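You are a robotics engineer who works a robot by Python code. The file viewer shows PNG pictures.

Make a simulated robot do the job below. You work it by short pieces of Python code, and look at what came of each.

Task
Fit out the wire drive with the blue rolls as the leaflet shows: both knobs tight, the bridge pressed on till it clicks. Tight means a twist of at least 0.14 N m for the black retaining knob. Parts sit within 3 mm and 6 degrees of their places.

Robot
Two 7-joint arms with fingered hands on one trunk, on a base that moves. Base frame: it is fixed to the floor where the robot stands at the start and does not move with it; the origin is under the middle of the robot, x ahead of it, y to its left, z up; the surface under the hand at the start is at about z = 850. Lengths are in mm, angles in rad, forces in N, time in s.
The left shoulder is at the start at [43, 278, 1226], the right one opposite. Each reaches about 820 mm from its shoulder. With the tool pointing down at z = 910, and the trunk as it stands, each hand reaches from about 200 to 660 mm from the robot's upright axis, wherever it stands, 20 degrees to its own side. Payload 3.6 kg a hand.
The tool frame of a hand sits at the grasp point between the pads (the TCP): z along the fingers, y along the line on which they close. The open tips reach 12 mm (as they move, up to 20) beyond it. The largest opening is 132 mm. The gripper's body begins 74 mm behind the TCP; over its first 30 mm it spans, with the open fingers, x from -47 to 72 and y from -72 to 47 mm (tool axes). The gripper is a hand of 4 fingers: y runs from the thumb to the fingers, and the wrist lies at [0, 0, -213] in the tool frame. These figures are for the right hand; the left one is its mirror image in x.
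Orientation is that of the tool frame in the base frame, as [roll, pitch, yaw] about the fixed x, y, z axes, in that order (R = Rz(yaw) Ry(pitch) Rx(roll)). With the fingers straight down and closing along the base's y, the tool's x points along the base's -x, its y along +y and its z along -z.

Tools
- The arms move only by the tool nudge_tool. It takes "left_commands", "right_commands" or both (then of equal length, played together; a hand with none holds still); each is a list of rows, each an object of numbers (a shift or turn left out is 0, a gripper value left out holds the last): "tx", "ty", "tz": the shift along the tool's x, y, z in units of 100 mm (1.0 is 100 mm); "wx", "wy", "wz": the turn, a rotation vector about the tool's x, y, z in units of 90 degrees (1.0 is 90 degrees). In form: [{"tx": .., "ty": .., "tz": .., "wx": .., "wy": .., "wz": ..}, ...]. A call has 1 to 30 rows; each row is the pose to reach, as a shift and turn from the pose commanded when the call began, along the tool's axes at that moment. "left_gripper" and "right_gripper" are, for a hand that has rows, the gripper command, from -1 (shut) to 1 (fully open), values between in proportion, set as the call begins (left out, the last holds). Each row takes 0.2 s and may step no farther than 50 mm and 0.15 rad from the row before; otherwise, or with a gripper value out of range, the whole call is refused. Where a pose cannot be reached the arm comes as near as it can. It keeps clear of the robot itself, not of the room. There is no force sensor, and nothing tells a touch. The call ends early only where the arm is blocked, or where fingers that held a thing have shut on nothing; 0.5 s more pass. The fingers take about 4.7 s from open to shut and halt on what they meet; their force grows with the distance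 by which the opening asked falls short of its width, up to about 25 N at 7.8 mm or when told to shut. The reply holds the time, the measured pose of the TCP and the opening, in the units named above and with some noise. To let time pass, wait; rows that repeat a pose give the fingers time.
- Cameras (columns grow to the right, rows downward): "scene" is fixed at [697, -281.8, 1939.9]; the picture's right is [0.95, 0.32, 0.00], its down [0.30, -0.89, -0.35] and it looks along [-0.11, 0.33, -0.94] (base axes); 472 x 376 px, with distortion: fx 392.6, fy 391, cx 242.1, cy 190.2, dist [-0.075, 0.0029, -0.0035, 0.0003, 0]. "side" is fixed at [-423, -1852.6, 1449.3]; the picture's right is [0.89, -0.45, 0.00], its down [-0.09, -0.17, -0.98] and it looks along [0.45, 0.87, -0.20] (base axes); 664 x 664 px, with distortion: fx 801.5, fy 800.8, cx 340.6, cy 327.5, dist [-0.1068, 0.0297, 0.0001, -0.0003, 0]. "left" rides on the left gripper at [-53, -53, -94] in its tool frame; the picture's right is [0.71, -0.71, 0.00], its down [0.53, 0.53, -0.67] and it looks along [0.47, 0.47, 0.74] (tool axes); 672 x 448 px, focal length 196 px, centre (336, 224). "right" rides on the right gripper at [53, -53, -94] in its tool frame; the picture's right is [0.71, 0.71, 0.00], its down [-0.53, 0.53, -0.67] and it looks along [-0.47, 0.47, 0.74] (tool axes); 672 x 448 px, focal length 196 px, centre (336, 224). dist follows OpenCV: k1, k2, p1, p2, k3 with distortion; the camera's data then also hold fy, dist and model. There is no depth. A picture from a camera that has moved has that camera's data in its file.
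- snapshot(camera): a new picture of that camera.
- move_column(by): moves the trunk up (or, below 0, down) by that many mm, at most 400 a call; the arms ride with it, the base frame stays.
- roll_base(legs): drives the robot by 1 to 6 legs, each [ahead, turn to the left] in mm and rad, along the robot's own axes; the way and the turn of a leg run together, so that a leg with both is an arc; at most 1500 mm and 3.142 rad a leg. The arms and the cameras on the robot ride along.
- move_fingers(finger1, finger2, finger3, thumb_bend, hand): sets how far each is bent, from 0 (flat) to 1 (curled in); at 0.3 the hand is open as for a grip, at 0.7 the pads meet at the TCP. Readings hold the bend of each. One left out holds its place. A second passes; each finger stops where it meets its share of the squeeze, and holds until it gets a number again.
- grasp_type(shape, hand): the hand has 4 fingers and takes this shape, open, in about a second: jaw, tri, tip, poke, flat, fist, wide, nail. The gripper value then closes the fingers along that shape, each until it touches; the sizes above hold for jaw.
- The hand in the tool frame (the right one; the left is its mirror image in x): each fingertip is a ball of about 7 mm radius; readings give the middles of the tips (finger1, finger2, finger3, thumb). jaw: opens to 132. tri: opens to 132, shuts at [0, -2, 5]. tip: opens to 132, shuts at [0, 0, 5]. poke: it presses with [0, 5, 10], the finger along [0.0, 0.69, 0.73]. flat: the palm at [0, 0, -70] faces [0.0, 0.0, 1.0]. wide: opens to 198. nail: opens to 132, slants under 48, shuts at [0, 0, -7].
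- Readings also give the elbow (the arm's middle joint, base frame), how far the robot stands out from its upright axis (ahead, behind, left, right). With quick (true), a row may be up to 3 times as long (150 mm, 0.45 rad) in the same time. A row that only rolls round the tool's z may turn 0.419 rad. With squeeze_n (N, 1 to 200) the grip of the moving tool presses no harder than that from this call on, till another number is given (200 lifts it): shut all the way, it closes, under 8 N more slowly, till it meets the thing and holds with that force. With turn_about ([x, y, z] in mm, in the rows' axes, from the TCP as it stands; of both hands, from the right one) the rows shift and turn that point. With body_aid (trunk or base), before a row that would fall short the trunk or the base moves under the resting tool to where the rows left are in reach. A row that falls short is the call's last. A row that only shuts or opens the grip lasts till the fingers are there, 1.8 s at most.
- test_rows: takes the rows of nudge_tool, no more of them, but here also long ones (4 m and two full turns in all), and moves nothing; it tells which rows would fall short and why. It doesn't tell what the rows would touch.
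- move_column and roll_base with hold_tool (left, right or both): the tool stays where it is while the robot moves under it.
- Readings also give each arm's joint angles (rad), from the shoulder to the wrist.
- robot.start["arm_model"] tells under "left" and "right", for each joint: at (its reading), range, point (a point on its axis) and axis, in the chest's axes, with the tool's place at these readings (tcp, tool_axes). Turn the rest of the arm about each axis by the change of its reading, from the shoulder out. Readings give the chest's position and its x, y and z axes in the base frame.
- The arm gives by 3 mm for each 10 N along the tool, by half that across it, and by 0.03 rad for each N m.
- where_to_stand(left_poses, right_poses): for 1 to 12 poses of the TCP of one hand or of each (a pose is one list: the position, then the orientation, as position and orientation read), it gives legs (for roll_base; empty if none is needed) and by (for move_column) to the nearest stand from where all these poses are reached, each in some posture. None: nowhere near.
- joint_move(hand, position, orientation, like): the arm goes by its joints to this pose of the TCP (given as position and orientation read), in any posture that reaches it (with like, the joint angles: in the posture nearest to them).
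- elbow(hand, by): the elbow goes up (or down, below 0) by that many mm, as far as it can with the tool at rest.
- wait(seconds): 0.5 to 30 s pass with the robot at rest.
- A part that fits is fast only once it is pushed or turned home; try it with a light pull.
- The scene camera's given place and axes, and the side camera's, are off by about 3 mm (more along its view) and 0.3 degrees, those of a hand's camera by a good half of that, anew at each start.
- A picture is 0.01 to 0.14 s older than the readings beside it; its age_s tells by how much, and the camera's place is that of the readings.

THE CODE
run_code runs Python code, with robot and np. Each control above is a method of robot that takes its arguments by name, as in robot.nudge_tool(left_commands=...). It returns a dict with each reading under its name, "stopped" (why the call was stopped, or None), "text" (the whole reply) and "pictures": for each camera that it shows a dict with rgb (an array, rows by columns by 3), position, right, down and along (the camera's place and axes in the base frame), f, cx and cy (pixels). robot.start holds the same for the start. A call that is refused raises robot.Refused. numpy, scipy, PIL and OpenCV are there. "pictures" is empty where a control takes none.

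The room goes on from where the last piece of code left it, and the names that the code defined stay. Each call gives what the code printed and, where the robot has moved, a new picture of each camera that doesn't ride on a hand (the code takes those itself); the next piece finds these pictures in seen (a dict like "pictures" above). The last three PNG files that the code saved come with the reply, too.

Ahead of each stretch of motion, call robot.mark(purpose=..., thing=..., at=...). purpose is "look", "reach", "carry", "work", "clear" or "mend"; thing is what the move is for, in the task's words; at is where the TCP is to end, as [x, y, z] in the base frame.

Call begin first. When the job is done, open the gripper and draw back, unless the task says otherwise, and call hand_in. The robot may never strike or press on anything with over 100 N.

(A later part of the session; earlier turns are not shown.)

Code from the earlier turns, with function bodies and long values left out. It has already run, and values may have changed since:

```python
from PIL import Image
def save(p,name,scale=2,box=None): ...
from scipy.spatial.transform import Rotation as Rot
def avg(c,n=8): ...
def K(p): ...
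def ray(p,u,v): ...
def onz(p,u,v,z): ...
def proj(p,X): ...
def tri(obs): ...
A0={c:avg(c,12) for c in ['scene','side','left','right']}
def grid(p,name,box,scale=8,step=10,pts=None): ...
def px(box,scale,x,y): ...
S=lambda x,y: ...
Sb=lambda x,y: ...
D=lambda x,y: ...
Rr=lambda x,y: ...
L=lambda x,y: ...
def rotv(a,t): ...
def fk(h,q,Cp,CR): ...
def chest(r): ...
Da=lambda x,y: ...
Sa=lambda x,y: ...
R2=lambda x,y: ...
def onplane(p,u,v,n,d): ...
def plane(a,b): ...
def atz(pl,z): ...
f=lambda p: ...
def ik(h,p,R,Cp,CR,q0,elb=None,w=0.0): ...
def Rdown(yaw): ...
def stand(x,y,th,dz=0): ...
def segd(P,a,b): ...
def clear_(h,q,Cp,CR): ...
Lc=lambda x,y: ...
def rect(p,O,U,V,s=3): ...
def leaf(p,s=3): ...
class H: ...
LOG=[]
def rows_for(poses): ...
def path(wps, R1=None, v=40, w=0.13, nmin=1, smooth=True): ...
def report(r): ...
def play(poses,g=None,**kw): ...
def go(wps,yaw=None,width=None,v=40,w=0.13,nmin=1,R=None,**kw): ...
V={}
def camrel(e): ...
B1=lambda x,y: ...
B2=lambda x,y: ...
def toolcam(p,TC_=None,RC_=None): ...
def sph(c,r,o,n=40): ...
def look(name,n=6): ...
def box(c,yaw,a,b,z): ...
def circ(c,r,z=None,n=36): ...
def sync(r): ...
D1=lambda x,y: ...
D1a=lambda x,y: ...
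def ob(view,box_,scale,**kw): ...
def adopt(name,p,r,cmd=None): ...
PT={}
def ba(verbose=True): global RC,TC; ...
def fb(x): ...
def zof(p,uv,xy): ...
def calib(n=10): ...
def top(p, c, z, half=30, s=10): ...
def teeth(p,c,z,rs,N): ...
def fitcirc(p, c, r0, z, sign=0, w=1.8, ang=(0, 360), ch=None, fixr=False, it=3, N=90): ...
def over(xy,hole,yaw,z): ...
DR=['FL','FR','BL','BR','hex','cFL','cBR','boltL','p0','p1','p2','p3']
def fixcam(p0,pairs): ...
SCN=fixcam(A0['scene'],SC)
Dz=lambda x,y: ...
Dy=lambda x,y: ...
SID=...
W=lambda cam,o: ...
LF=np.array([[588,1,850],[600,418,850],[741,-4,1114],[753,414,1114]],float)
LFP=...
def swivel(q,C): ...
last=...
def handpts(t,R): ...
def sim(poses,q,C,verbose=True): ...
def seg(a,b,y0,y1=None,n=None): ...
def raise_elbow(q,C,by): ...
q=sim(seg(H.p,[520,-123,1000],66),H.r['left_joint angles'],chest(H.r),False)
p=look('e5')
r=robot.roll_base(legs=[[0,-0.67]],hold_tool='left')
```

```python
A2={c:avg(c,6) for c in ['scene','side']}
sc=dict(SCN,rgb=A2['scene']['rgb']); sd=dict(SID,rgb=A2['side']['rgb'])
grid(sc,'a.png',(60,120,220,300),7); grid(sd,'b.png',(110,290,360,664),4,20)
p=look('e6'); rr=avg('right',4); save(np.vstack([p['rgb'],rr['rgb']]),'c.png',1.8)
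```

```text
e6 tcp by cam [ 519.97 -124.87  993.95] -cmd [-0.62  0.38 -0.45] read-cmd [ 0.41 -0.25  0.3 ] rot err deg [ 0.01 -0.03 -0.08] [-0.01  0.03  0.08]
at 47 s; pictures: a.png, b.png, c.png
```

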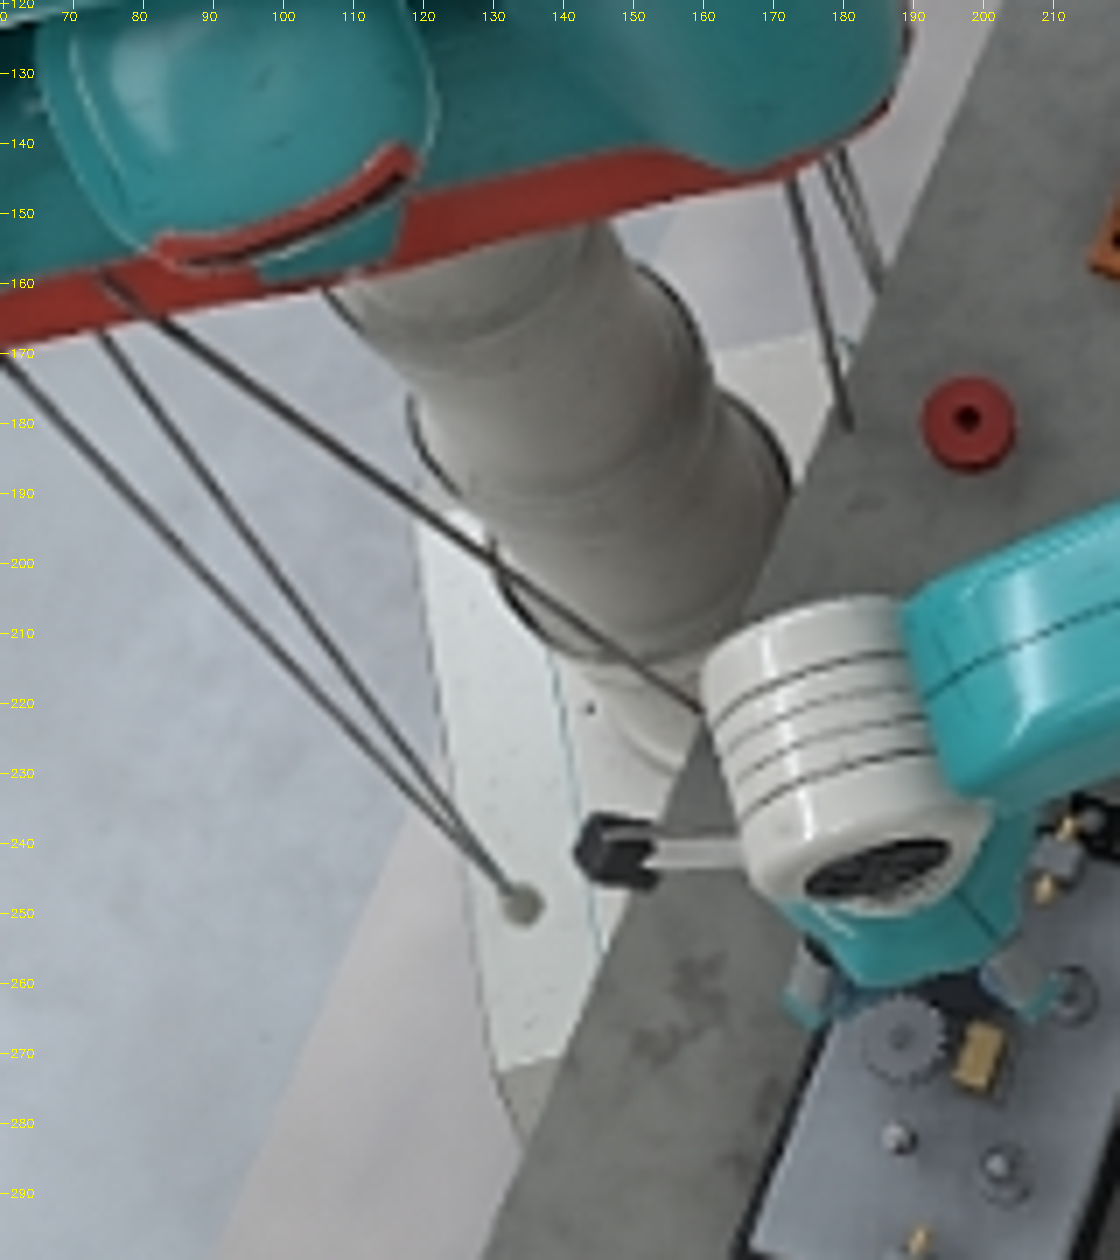

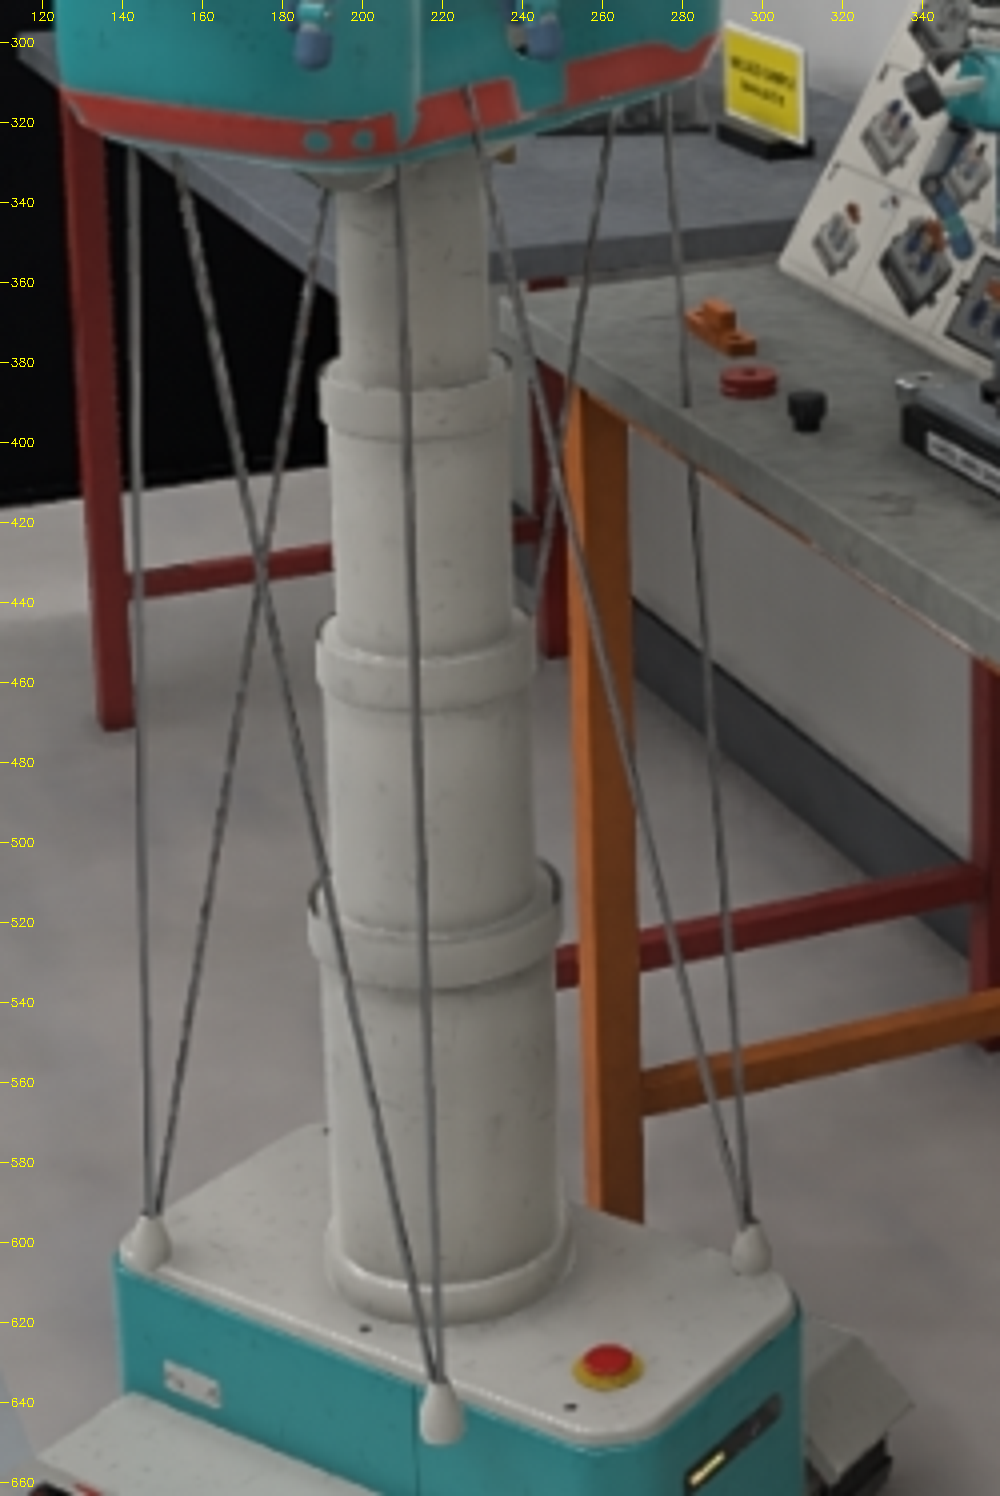

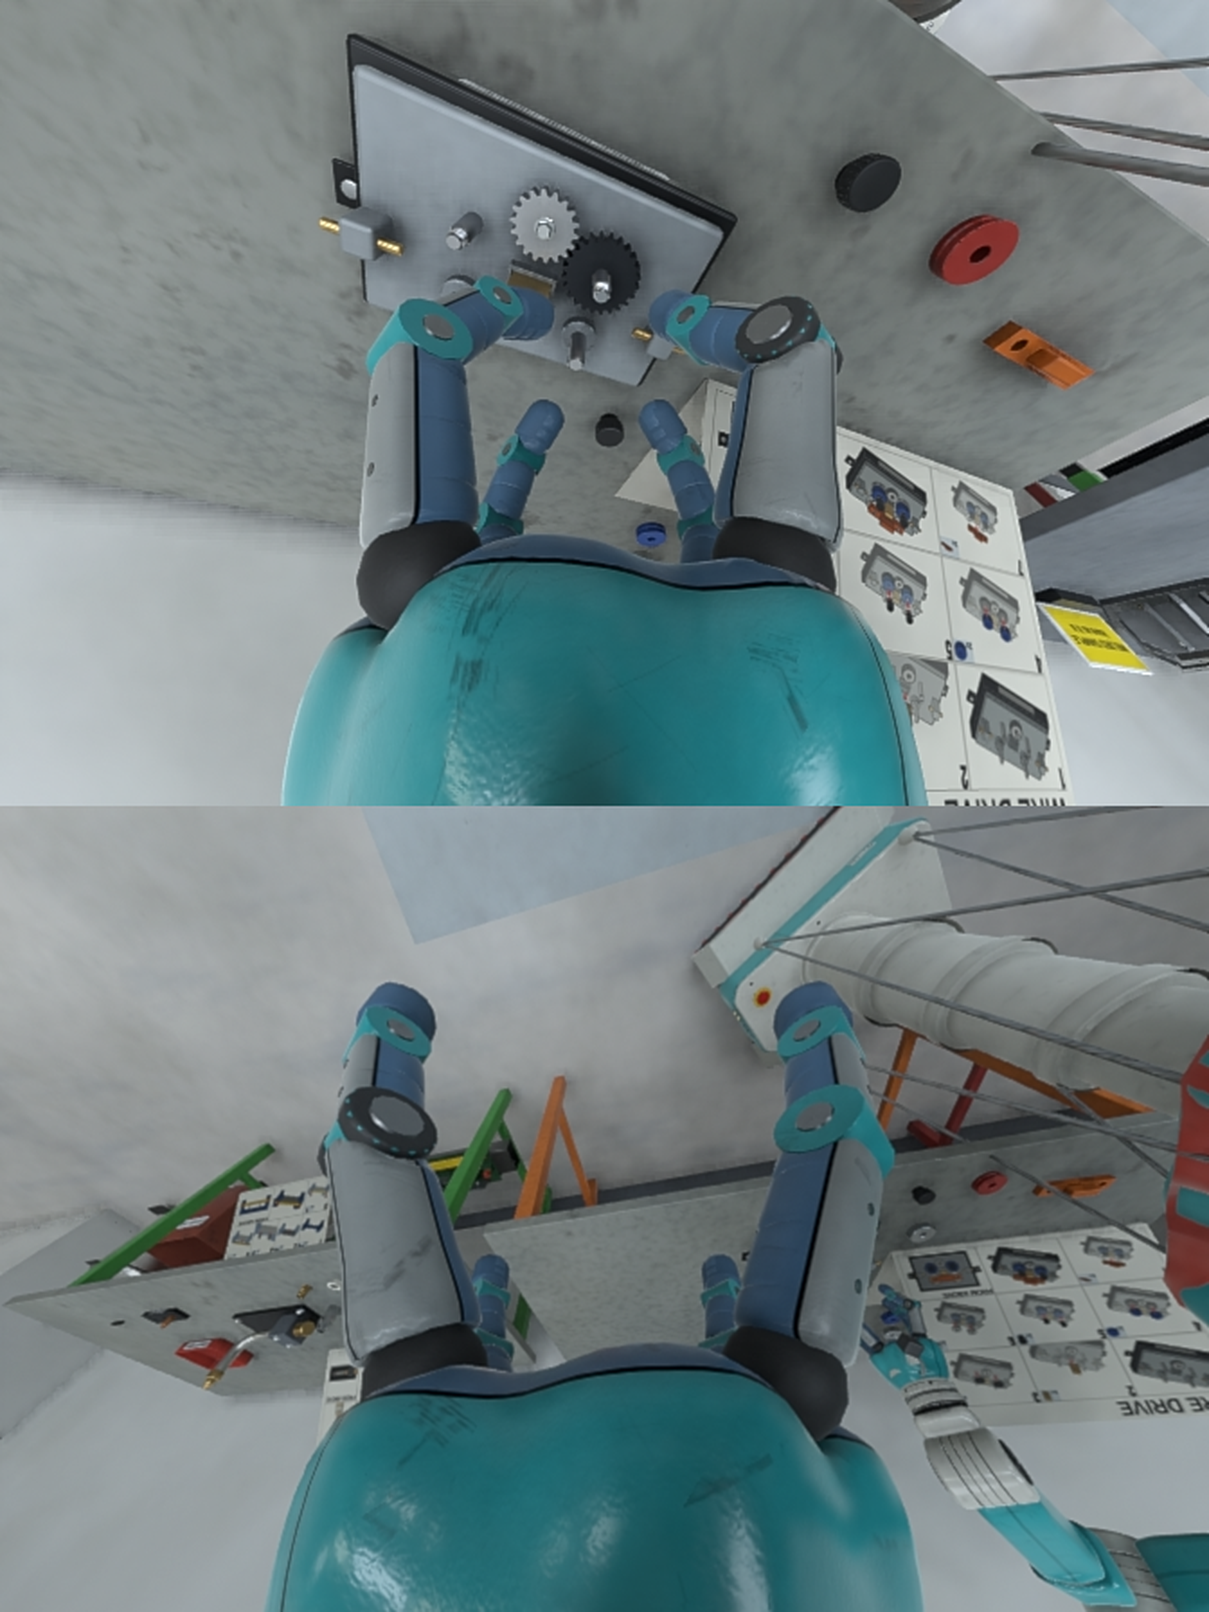

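```python
print('rod at table',onz(p,*px((0,0),1.8,1040,150),848.8))
robot.mark(purpose='mend',thing='stay rod clear of the table edge',at=[502,-95,995])
r=robot.roll_base(legs=[[-35,0]]); sync(r)
robot.mark(purpose='reach',thing='black gear',at=[918,373,861])
r=robot.elbow(hand='left',by=85); sync(r); calib()
p=look('e7'); save(p,'a.png',2)
poses=path([[850,-125,1005],[905,200,985],[917,360,965]],Rdown(np.radians(150)),v=42)
q=sim(poses,r['left_joint angles'],chest(r)); sim(seg([917,360,965],[918,373,861],150),q,chest(r))
print(robot.test_rows(left_commands=rows_for(poses+[([918,373,861],poses[-1][1])]))['text'])
```

```text
rod at table [384.96  87.21 848.8 ]
t 48.3 stop None cmd [499.14 -98.9  993.79] pos [499.5, -98.2, 994.9] [-3.135, -0.001, 1.151] w 49.1 q [1.403, 0.84, -1.553, 2.044, -1.709, 1.272, -1.047] elb [703.8, 83.4, 1296.8] chest z 1286.0
base [179.0, 136.4, -1.019] right [10.3, -416.7, 1214.6] [-234.3, -283.0, 1345.9]
t 49.6 stop None cmd [499.12 -97.86 994.24] pos [499.3, -97.8, 994.5] [-3.136, -0.002, 1.151] w 49.1 q [1.735, 0.785, -1.943, 2.042, -1.557, 0.941, -1.025] elb [674.7, 56.3, 1376.9] chest z 1285.0
base [179.1, 136.3, -1.019] right [9.5, -415.0, 1214.7] [-234.3, -283.0, 1345.9]
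calib [0.08 0.16 0.8 ] [-0.02 -0.03 -0.01] [ 0.07 -0.02  5.16] rms 0.0891396003159668
e7 tcp by cam [498.84 -97.94 993.85] -cmd [-0.35 -0.25 -1.19] read-cmd [ 0.11 -0.11 -0.54] rot err deg [-0.08  0.06 -0.04] [ 0.11 -0.    0.06]
[ 526. -100.  996.] [ 1.72  0.84 -1.96  2.01 -1.54  0.94 -1.07] e0.0 arm 178 hand 115 [ 687.   71. 1378.] 33
[ 555. -102.  997.] [ 1.71  0.89 -1.97  1.97 -1.51  0.94 -1.13] e0.0 arm 163 hand 97 [ 697.   86. 1378.] 33
[ 586. -104.  997.] [ 1.69  0.95 -1.97  1.92 -1.47  0.95 -1.19] e0.0 arm 147 hand 79 [ 705.  101. 1376.] 33
[ 619. -107.  998.] [ 1.67  0.99 -1.97  1.85 -1.43  0.96 -1.26] e0.0 arm 131 hand 64 [ 712.  114. 1374.] 34
[ 654. -110.  999.] [ 1.65  1.03 -1.97  1.76 -1.38  0.97 -1.34] e0.0 arm 115 hand 55 [ 718.  124. 1370.] 34
[ 691. -113. 1000.] [ 1.63  1.05 -1.96  1.65 -1.33  0.99 -1.41] e0.0 arm 104 hand 52 [ 722.  132. 1365.] 34
[ 729. -116. 1002.] [ 1.6   1.06 -1.94  1.53 -1.28  1.02 -1.49] e0.0 arm 98 hand 54 [ 725.  135. 1358.] 34
[ 768. -119. 1003.] [ 1.56  1.05 -1.92  1.37 -1.22  1.06 -1.57] e0.0 arm 100 hand 60 [ 726.  134. 1349.] 34
[ 809. -120. 1004.] [ 1.52  1.02 -1.9   1.19 -1.17  1.1  -1.66] e0.0 arm 106 hand 77 [ 726.  129. 1337.] 34
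[ 845. -106. 1004.] [ 1.48  1.03 -1.89  1.07 -1.13  1.13 -1.72] e0.0 arm 111 hand 88 [ 729.  134. 1329.] 34
[ 859.  -68. 1001.] [ 1.47  1.14 -1.91  1.16 -1.14  1.09 -1.67] e0.0 arm 112 hand 76 [ 738.  165. 1336.] 35
[867. -27. 999.] [ 1.47  1.25 -1.94  1.27 -1.16  1.05 -1.62] e0.0 arm 114 hand 70 [ 744.  199. 1344.] 36
[873.  13. 996.] [ 1.47  1.35 -1.96  1.36 -1.18  1.02 -1.57] e0.0 arm 117 hand 74 [ 747.  232. 1351.] 37
[880.  54. 994.] [ 1.45  1.45 -1.98  1.42 -1.19  0.99 -1.54] e0.0 arm 119 hand 80 [ 746.  262. 1356.] 38
[887.  93. 992.] [ 1.44  1.54 -2.    1.47 -1.2   0.97 -1.53] e0.0 arm 121 hand 85 [ 742.  290. 1360.] 39
[893. 132. 989.] [ 1.42  1.62 -2.02  1.49 -1.19  0.94 -1.53] e0.0 arm 122 hand 91 [ 737.  315. 1362.] 40
[900. 169. 987.] [ 1.39  1.69 -2.04  1.5  -1.18  0.92 -1.54] e0.0 arm 123 hand 96 [ 731.  337. 1365.] 41
[905. 206. 984.] [ 1.36  1.75 -2.06  1.49 -1.15  0.9  -1.57] e0.0 arm 123 hand 100 [ 724.  355. 1367.] 43
[908. 241. 980.] [ 1.33  1.8  -2.08  1.48 -1.11  0.87 -1.6 ] e0.0 arm 121 hand 102 [ 718.  370. 1368.] 45
[911. 274. 976.] [ 1.29  1.84 -2.1   1.46 -1.06  0.84 -1.64] e0.0 arm 118 hand 104 [ 712.  382. 1369.] 48
[913. 305. 972.] [ 1.25  1.87 -2.12  1.43 -1.    0.82 -1.69] e0.0 arm 116 hand 105 [ 707.  390. 1370.] 51
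[915. 334. 968.] [ 1.22  1.88 -2.15  1.39 -0.92  0.8  -1.75] e0.0 arm 114 hand 106 [ 704.  396. 1370.] 54
[917. 360. 965.] [ 1.18  1.89 -2.17  1.34 -0.83  0.78 -1.81] e0.0 arm 113 hand 107 [ 703.  399. 1369.] 58
[917. 364. 930.] [ 1.06  1.79 -2.19  1.28 -0.67  0.69 -1.92] e0.0 arm 94 hand 108 [ 716.  382. 1351.] 66
[918. 369. 896.] [ 0.92  1.7  -2.15  1.2  -0.51  0.63 -2.02] e0.0 arm 76 hand 108 [ 726.  368. 1326.] 72
[918. 373. 861.] [ 0.78  1.6  -2.09  1.11 -0.39  0.61 -2.11] e0.0 arm 57 hand 113 [ 732.  358. 1295.] 76
every row is in reach
left fingertips at the last pose, as now bent (base frame): [[945.0, 357.0, 856.0], [933.0, 400.0, 856.0], [891.0, 388.0, 856.0], [902.0, 346.0, 856.0]]
at 50 s; pictures: scene, side, a.png
```

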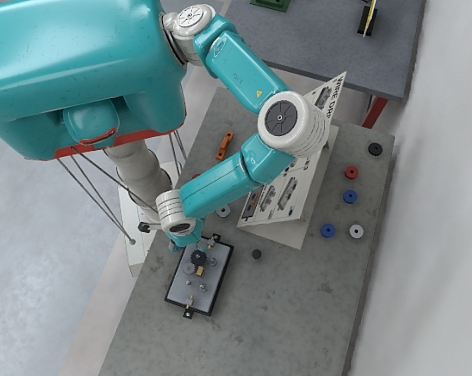

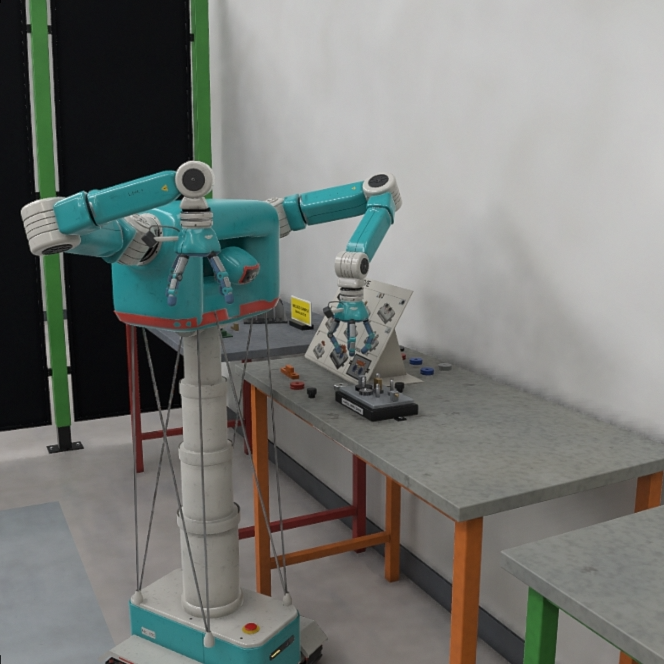

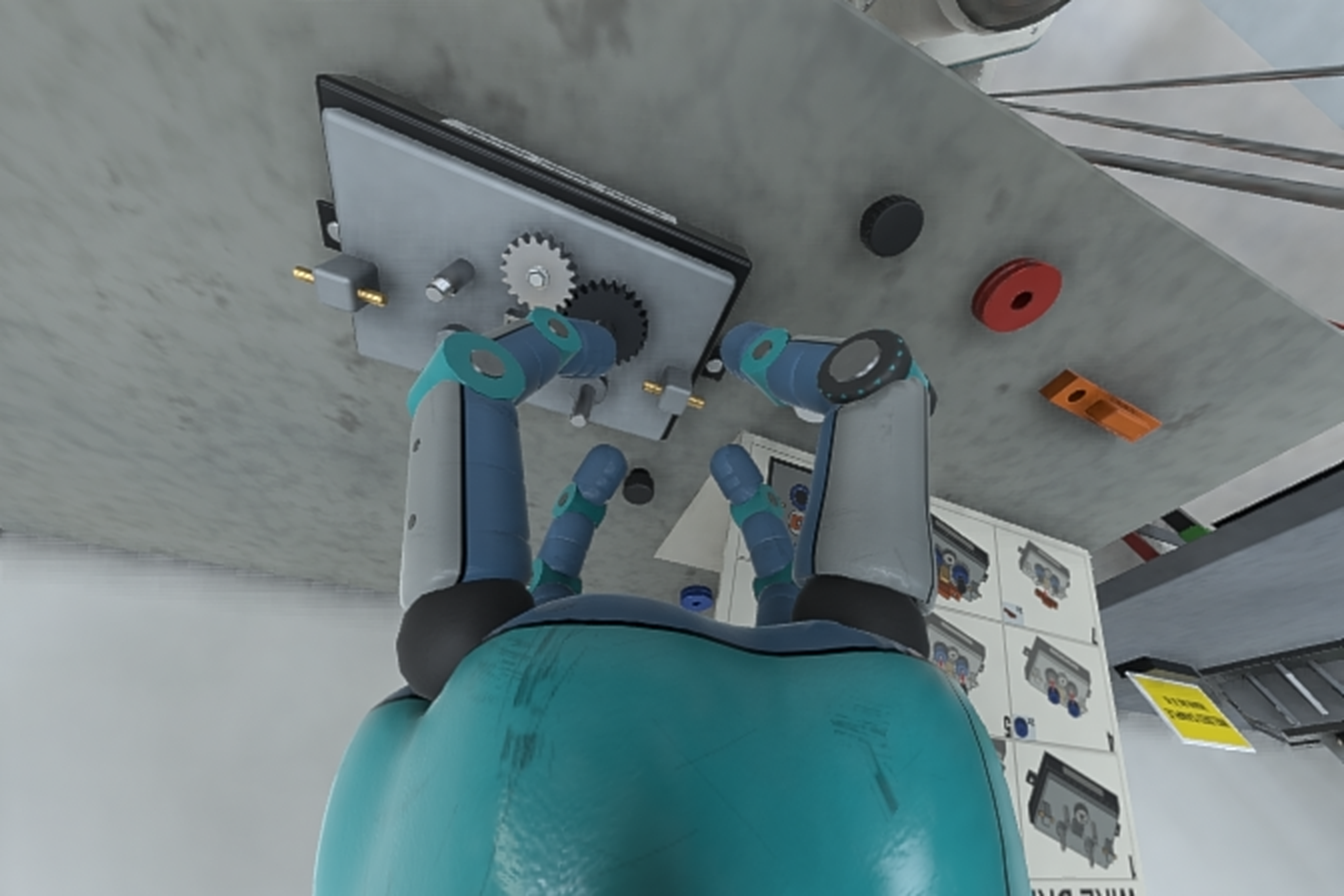

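```python
ob('e5',(220,80),7,FR=(211,383),FL=(783,595),hex=(563,341),BL=(688,858),cFL=(1317,296),p0=(431,467))
poses=path([[850,-125,1005],[905,200,985],[917,365,960],[918,373,905]],Rdown(np.radians(150)),v=42)
sim(poses,H.r['left_joint angles'],chest(H.r),False)
r=play(poses,g=62/66-1)
print('clear',clear_('left',r['left_joint angles'],*chest(r)))
p=look('h1'); save(p,'a.png',2); Image.fromarray(top(p,[918,373],857.7,35,12)).save('b.png'); print(fitcirc(p,[918,373],5.15,857.7,1,w=3))
```

```text
min arm 81 hand 52 err 0.0 end [ 0.95  1.72 -2.17  1.22 -0.53  0.65 -2.02] [ 724.  372. 1333.] 71 arm 81
t 55.0 stop None cmd [918. 373. 905.] pos [918.0, 372.7, 905.3] [-3.138, -0.002, 2.618] w 62.1 q [0.916, 1.726, -2.124, 1.213, -0.545, 0.656, -2.012] elb [724.7, 375.4, 1332.4] chest z 1285.6
clear 81.45128459792357
h1 tcp by cam [918.29 372.01 904.46] -cmd [ 0.29 -0.99 -0.54] read-cmd [ 0.  -0.3  0.3] rot err deg [-0.17  0.21  0.04] [-0.12  0.2   0.  ]
(array([919.01, 368.94, 857.7 ]), np.float64(5.12), 0.12, 90)
at 55 s; pictures: scene, side, a.png, b.png
```

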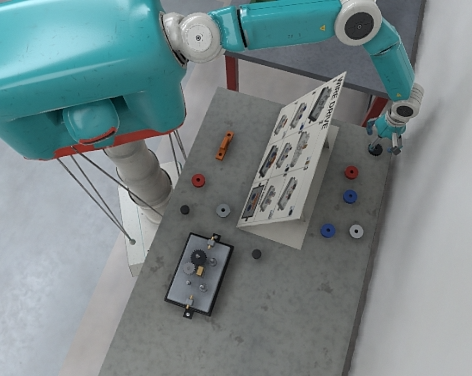

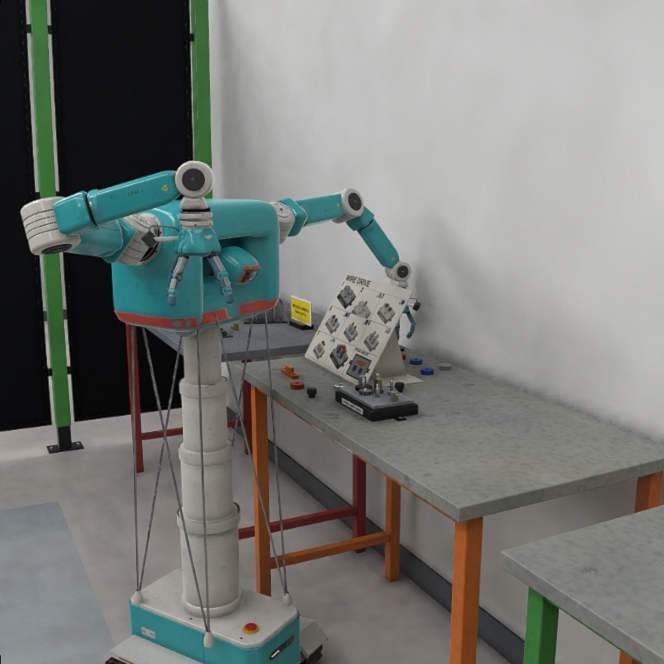

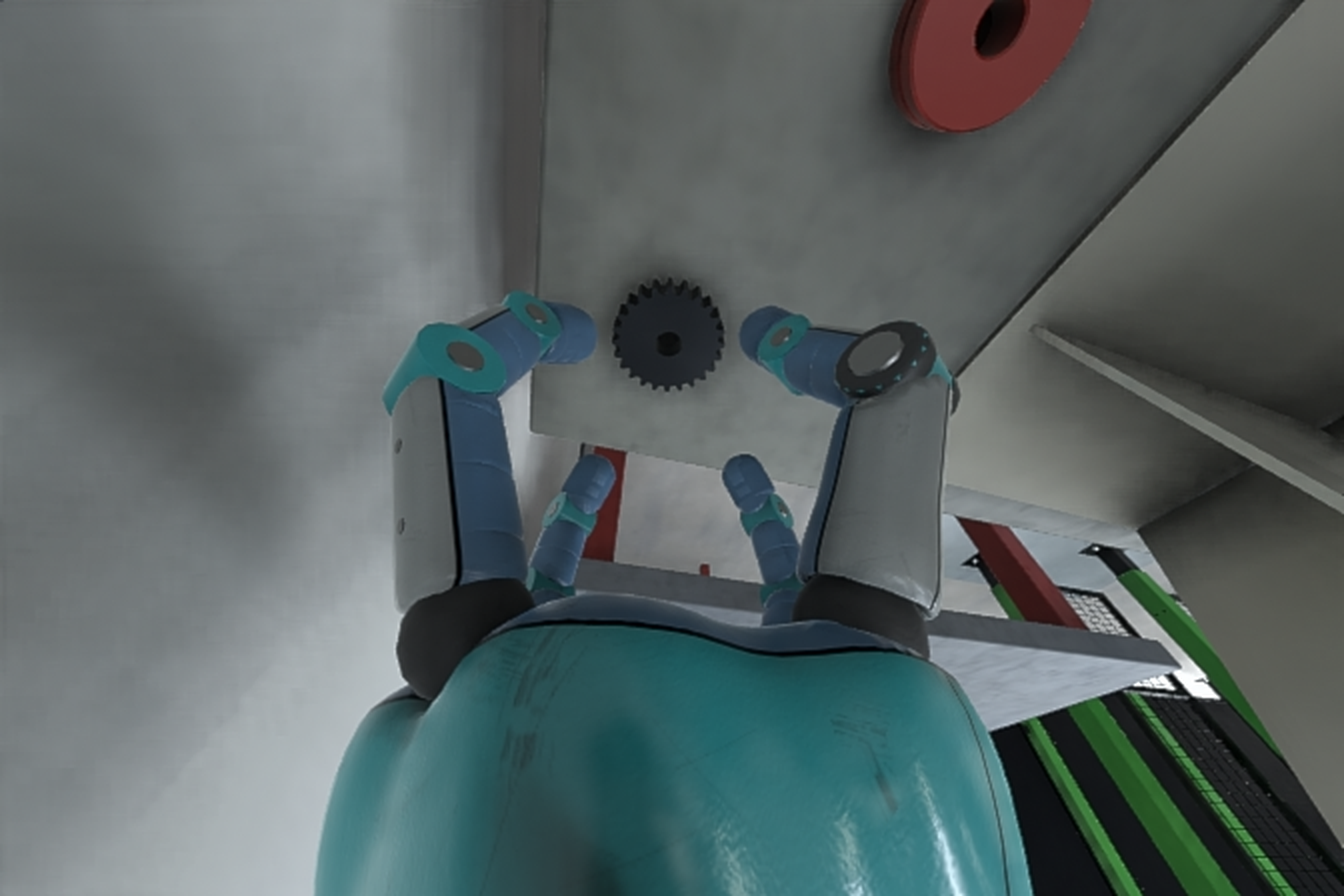

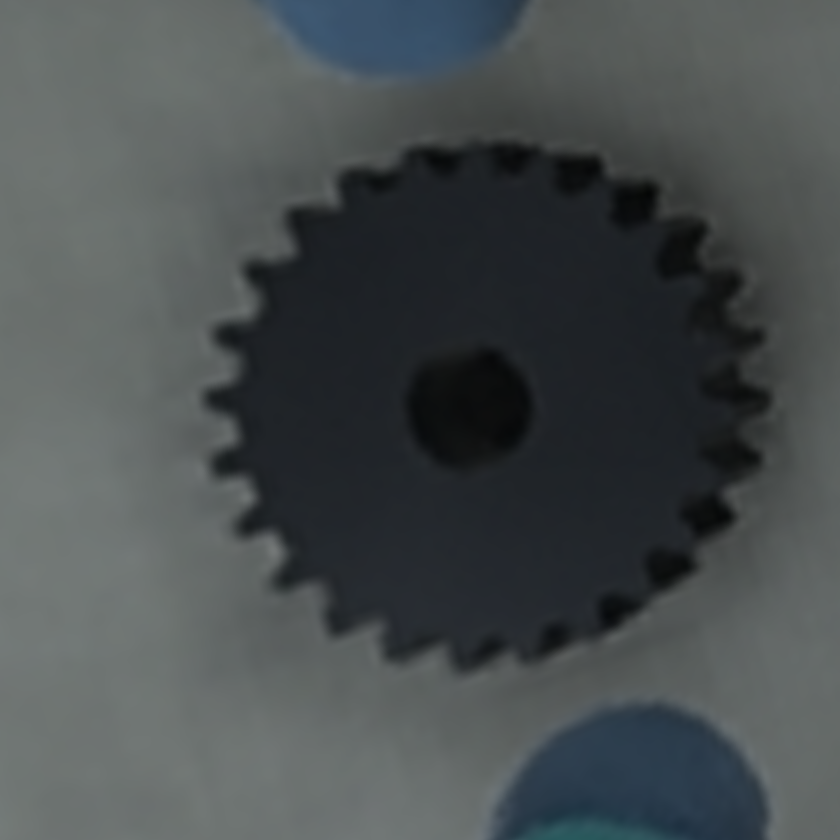

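```python
r=go([918.7,370.0,861.4],yaw=149.6,v=16)
p=look('h2'); print(fitcirc(toolcam(p),[0,0],5.15,4,1,w=2.5),clear_('left',r['left_joint angles'],*chest(r)))
c=fitcirc(toolcam(p),[0,0],5.15,4,1,w=2.5)
if r['stopped'] is None and c[2]<0.2 and np.linalg.norm(c[0][:2])<3:
    r=play([(H.p,H.R)],g=-1,squeeze_n=10); print(r['left_fingertips'])
    p=look('h3'); print(fitcirc(toolcam(p),np.mean(r['left_fingertips'],0)*2,5.15,4,1,w=2.5))
save(np.hstack([V['h2']['rgb'][140:270,270:400],p['rgb'][140:270,270:400]]),'a.png',6)
```

```text
t 56.1 stop None cmd [918.7 370.  861.4] pos [918.5, 368.6, 863.2] [-3.141, -0.001, 2.612] w 62.1 q [0.78, 1.606, -2.07, 1.11, -0.419, 0.616, -2.096] elb [732.2, 358.9, 1295.2] chest z 1285.6
h2 tcp by cam [918.49 369.41 861.25] -cmd [-0.21 -0.59 -0.15] read-cmd [-0.2 -1.4  1.8] rot err deg [-0.15  0.12 -0.06] [-0.    0.07  0.06]
(array([-1.2 , -0.11,  4.  ]), np.float64(5.14), 0.01, 90) 59.10681361000198
t 58.0 stop None cmd [918.7 370.  861.4] pos [918.6, 368.4, 862.8] [-3.138, -0.003, 2.611] w 38.4 q [0.778, 1.606, -2.07, 1.11, -0.417, 0.614, -2.098] elb [732.2, 358.9, 1295.2] chest z 1285.6
[[-27.0, 0.3, 5.1], [-0.2, 26.8, 5.4], [24.0, 0.3, 5.5], [-0.8, -24.2, 4.9]]
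h3 tcp by cam [918.47 369.24 860.88] -cmd [-0.23 -0.76 -0.52] read-cmd [-0.1 -1.6  1.4] rot err deg [-0.2   0.11 -0.11] [-0.09  0.25 -0.  ]
(array([-0.54,  2.5 ,  4.  ]), np.float64(5.21), 0.01, 90)
at 58 s; pictures: scene, side, a.png
```

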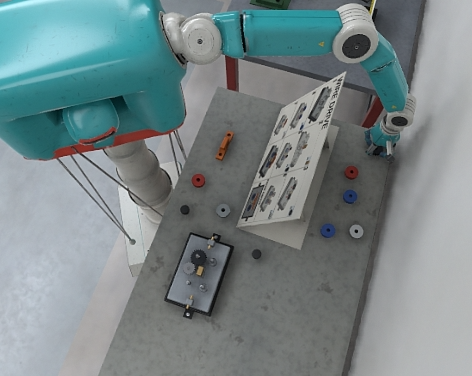

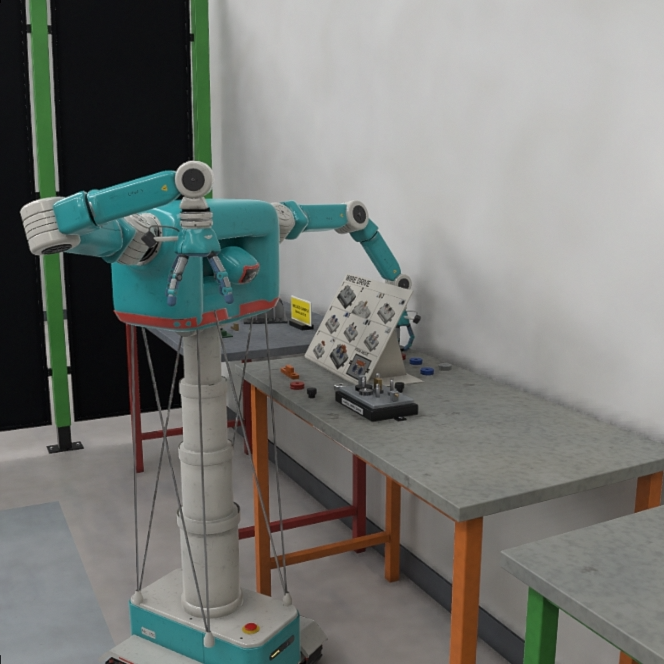

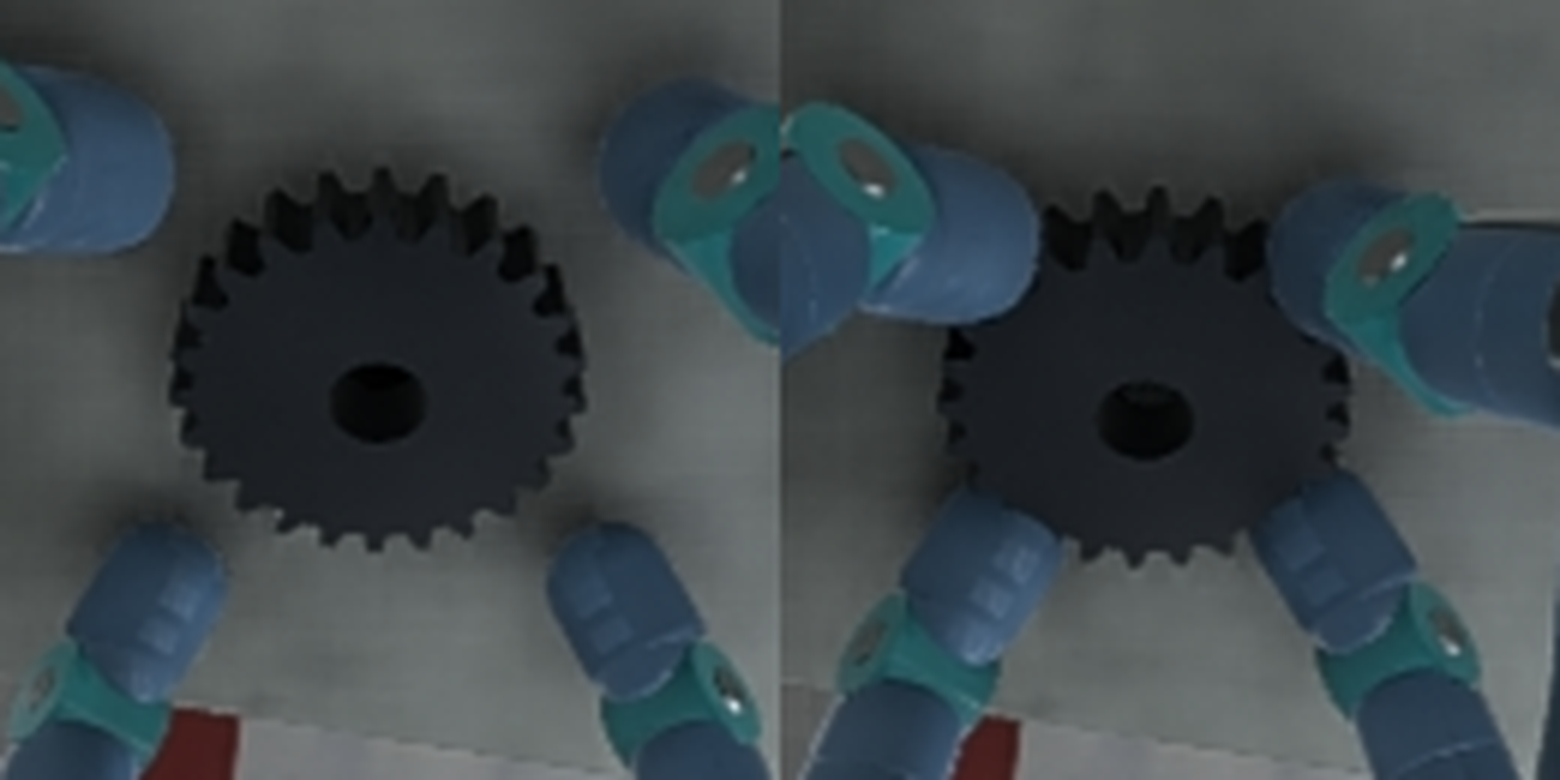

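```python
hole=np.array([-1.0,2.0,3.2])
t=over(PT['FR'],hole,114,938)
robot.mark(purpose='carry',thing='black gear',at=[float(t[0]),float(t[1]),919])
poses=path([[918.5,369,935],[895,150,960],[840,-115,965],t+[10,3,24],t],Rdown(np.radians(114)),v=42)
print(len(poses)); sim(poses,H.r['left_joint angles'],chest(H.r),False)
def ok(poses):
    a=robot.test_rows(left_commands=rows_for(poses))['text']; 
    if not a.startswith('every'): print(a)
    return a.startswith('every')
if ok(poses):
    r=play(poses); print(r['left_fingertips'])
    p=look('h4'); grid(p,'a.png',(170,50,500,290),5,pts=[PT[k] for k in DR]); print(fitcirc(toolcam(p),[-.5,2.5],5.15,4,0,w=2))
    grid(p,'b.png',(285,160,385,250),12)
```

```text
25
  min arm 71 hand 61 err 0.0 end [ 1.62  0.53 -1.97  1.51 -1.38  0.9  -0.51] [ 635.    5. 1325.] 35 arm 173
t 63.5 stop None cmd [ 520.17 -195.52  938.  ] pos [520.0, -195.1, 938.1] [3.141, 0.004, 1.988] w 37.4 q [1.662, 0.52, -2.019, 1.524, -1.344, 0.866, -0.508] elb [627.5, 4.1, 1334.7] chest z 1286.1
[[-27.0, 0.3, 5.1], [-0.2, 26.8, 5.4], [24.0, 0.3, 5.5], [-0.8, -24.2, 4.9]]
h4 tcp by cam [ 519.21 -195.81  938.36] -cmd [-0.96 -0.29  0.36] read-cmd [-0.17  0.42  0.1 ] rot err deg [-0.23 -0.07 -0.03] [-0.2  -0.12 -0.1 ]
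(array([-0.65,  2.26,  4.  ]), np.float64(5.19), 0.1, 87)
at 63 s; pictures: scene, side, a.png, b.png
```

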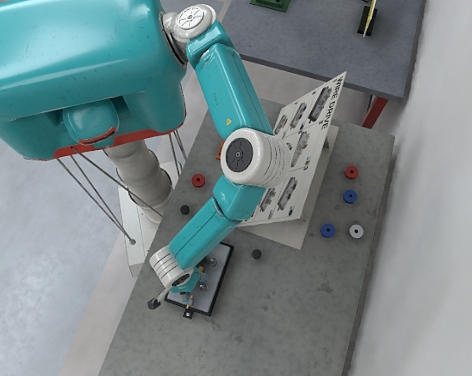

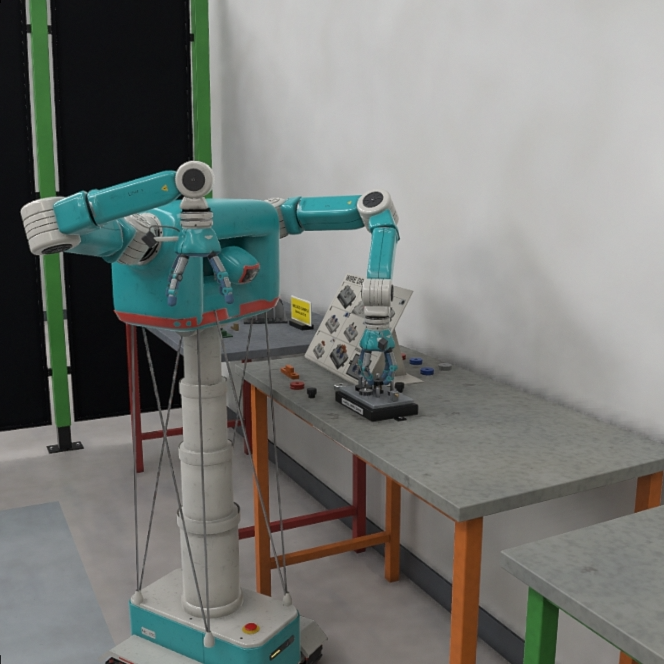

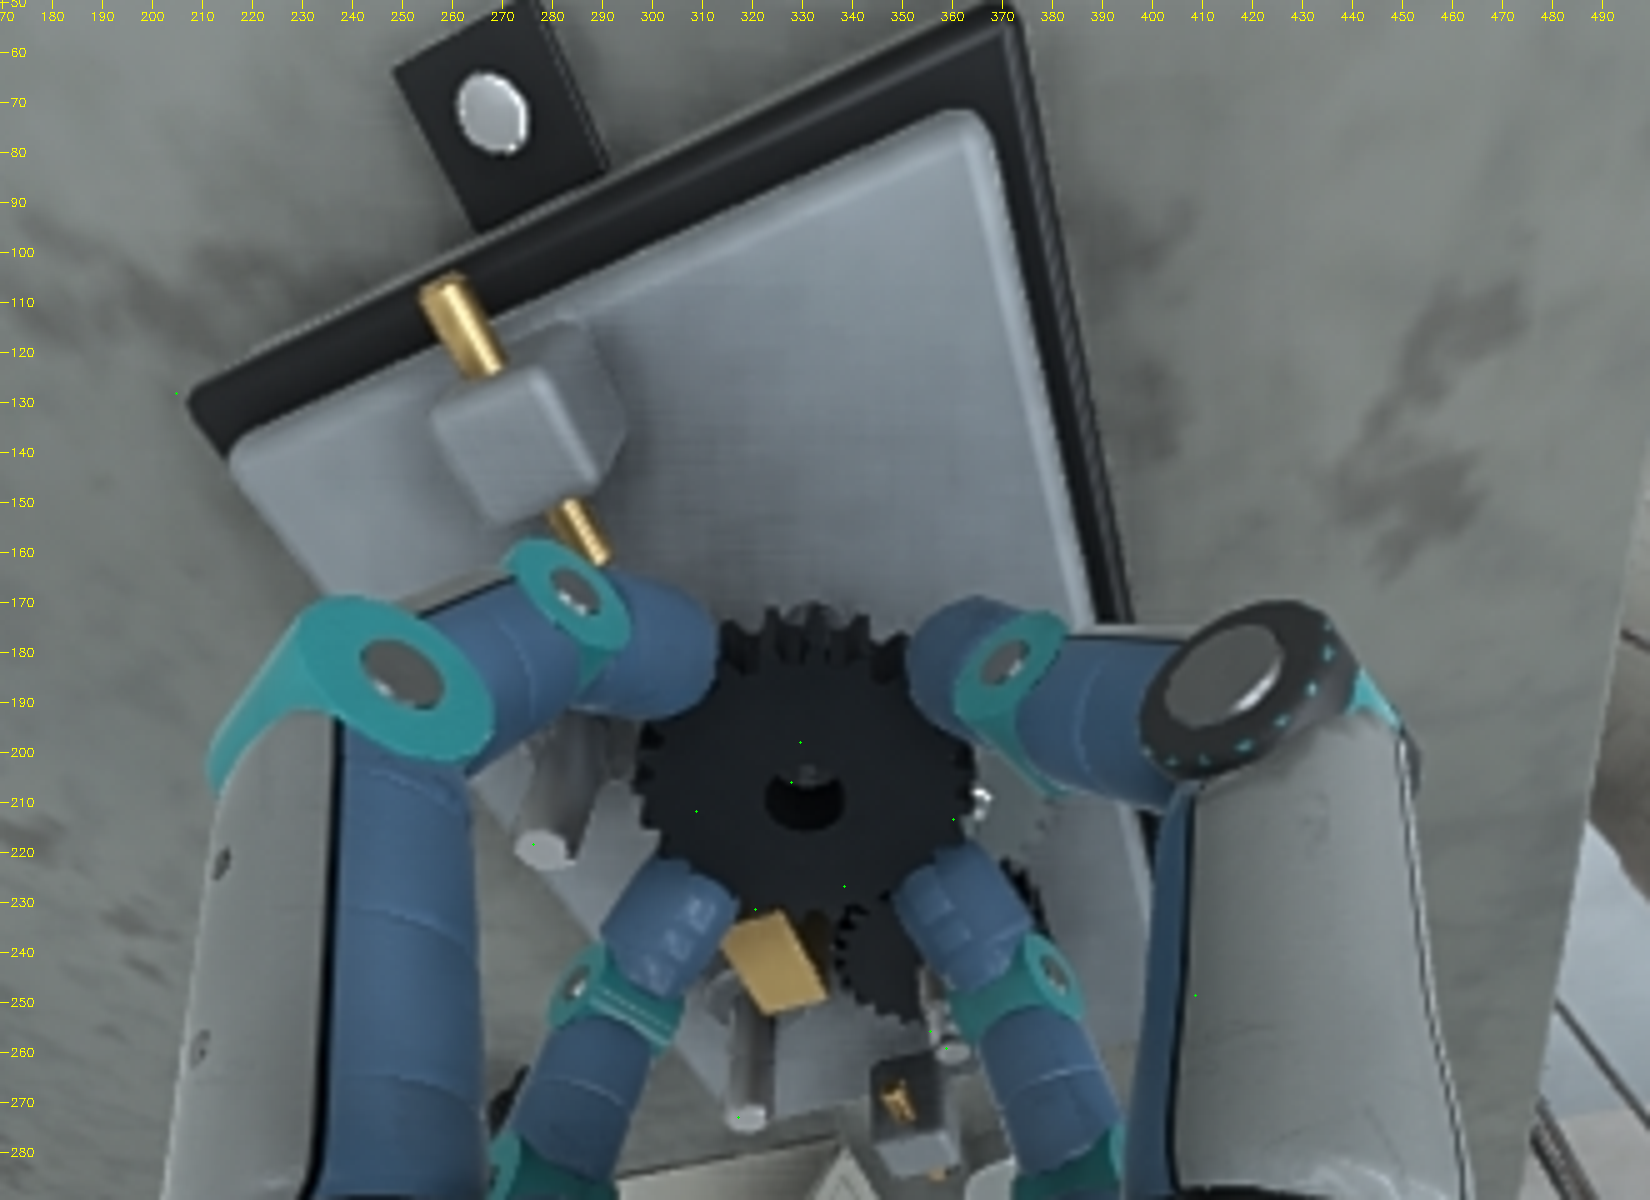

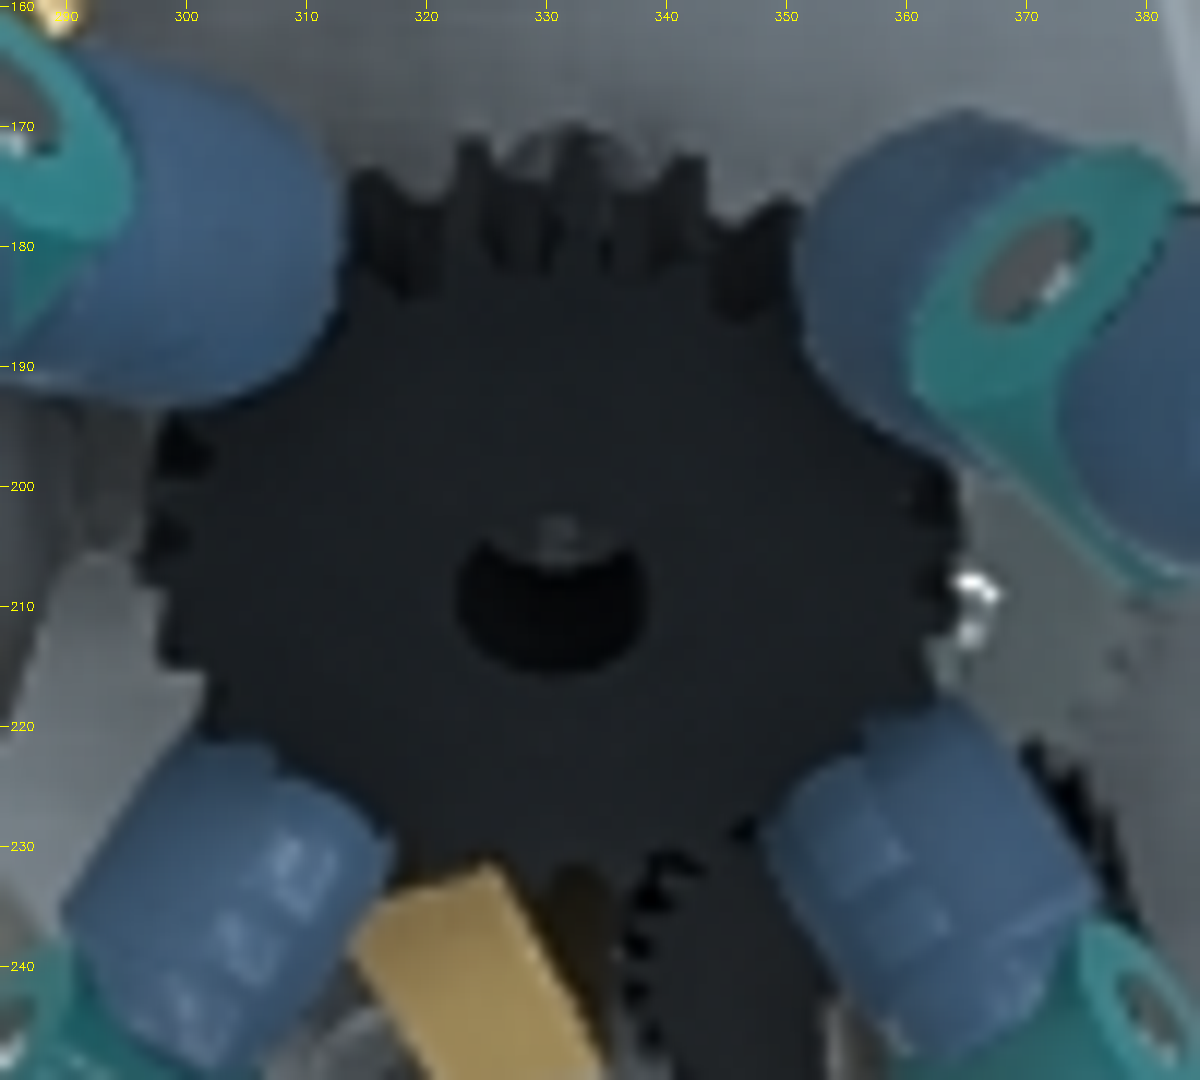

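```python
ob('h4',(170,50),5,BR=(543,849),BL=(746,1118),FL=(953,1051),boltR=(491,114))
ob('d2',(120,0),5,boltR=(249,267))
ba(False); p=V['h4']; DR.append('boltR')
hole=np.array([-0.9,2.0,3.5]); hb=p['ptb']+p['Rtb']@(hole+[0,0,9]); print(p['ptb'],H.p,'hole bottom',hb,'stud',PT['FR'],PT['boltR'],PT['boltL'])
```

```text
TC [-53.14 -53.99 -94.92] rot [ 0.14  0.05 -0.22] rms 0.22987584817113868
  bad d2 p3 [-0.45  1.06]
  bad d3 i0 [-0.04 -0.93]
[ 520.13 -196.24  938.19] [ 520.17 -195.52  938.  ] hole bottom [ 522.35 -196.3   925.69] stud [ 522.05 -195.62  921.95] [ 542.4  -271.83  855.79] [542.94 -48.02 855.04]
at 63 s; pictures: none, as the robot has not moved
```

```python
c=H.p+[-0.3,0.6,0]
r=play([(c+[0,0,-dz],H.R) for dz in (1.5,4.5,8.5,12.5)])
p=look('h5'); grid(p,'a.png',(240,140,420,300),8,pts=[PT[k] for k in DR])
```

```text
t 64.8 stop None cmd [ 519.87 -194.92  925.5 ] pos [519.6, -195.7, 925.6] [-3.141, 0.004, 1.989] w 37.6 q [1.649, 0.496, -2.047, 1.503, -1.339, 0.834, -0.511] elb [625.0, -1.4, 1330.0] chest z 1286.0
h5 tcp by cam [ 519.38 -194.84  924.05] -cmd [-0.49  0.08 -1.45] read-cmd [-0.27 -0.78  0.1 ] rot err deg [-0.25 -0.12 -0.02] [-0.22 -0.06 -0.04]
at 65 s; pictures: scene, side, a.png
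```

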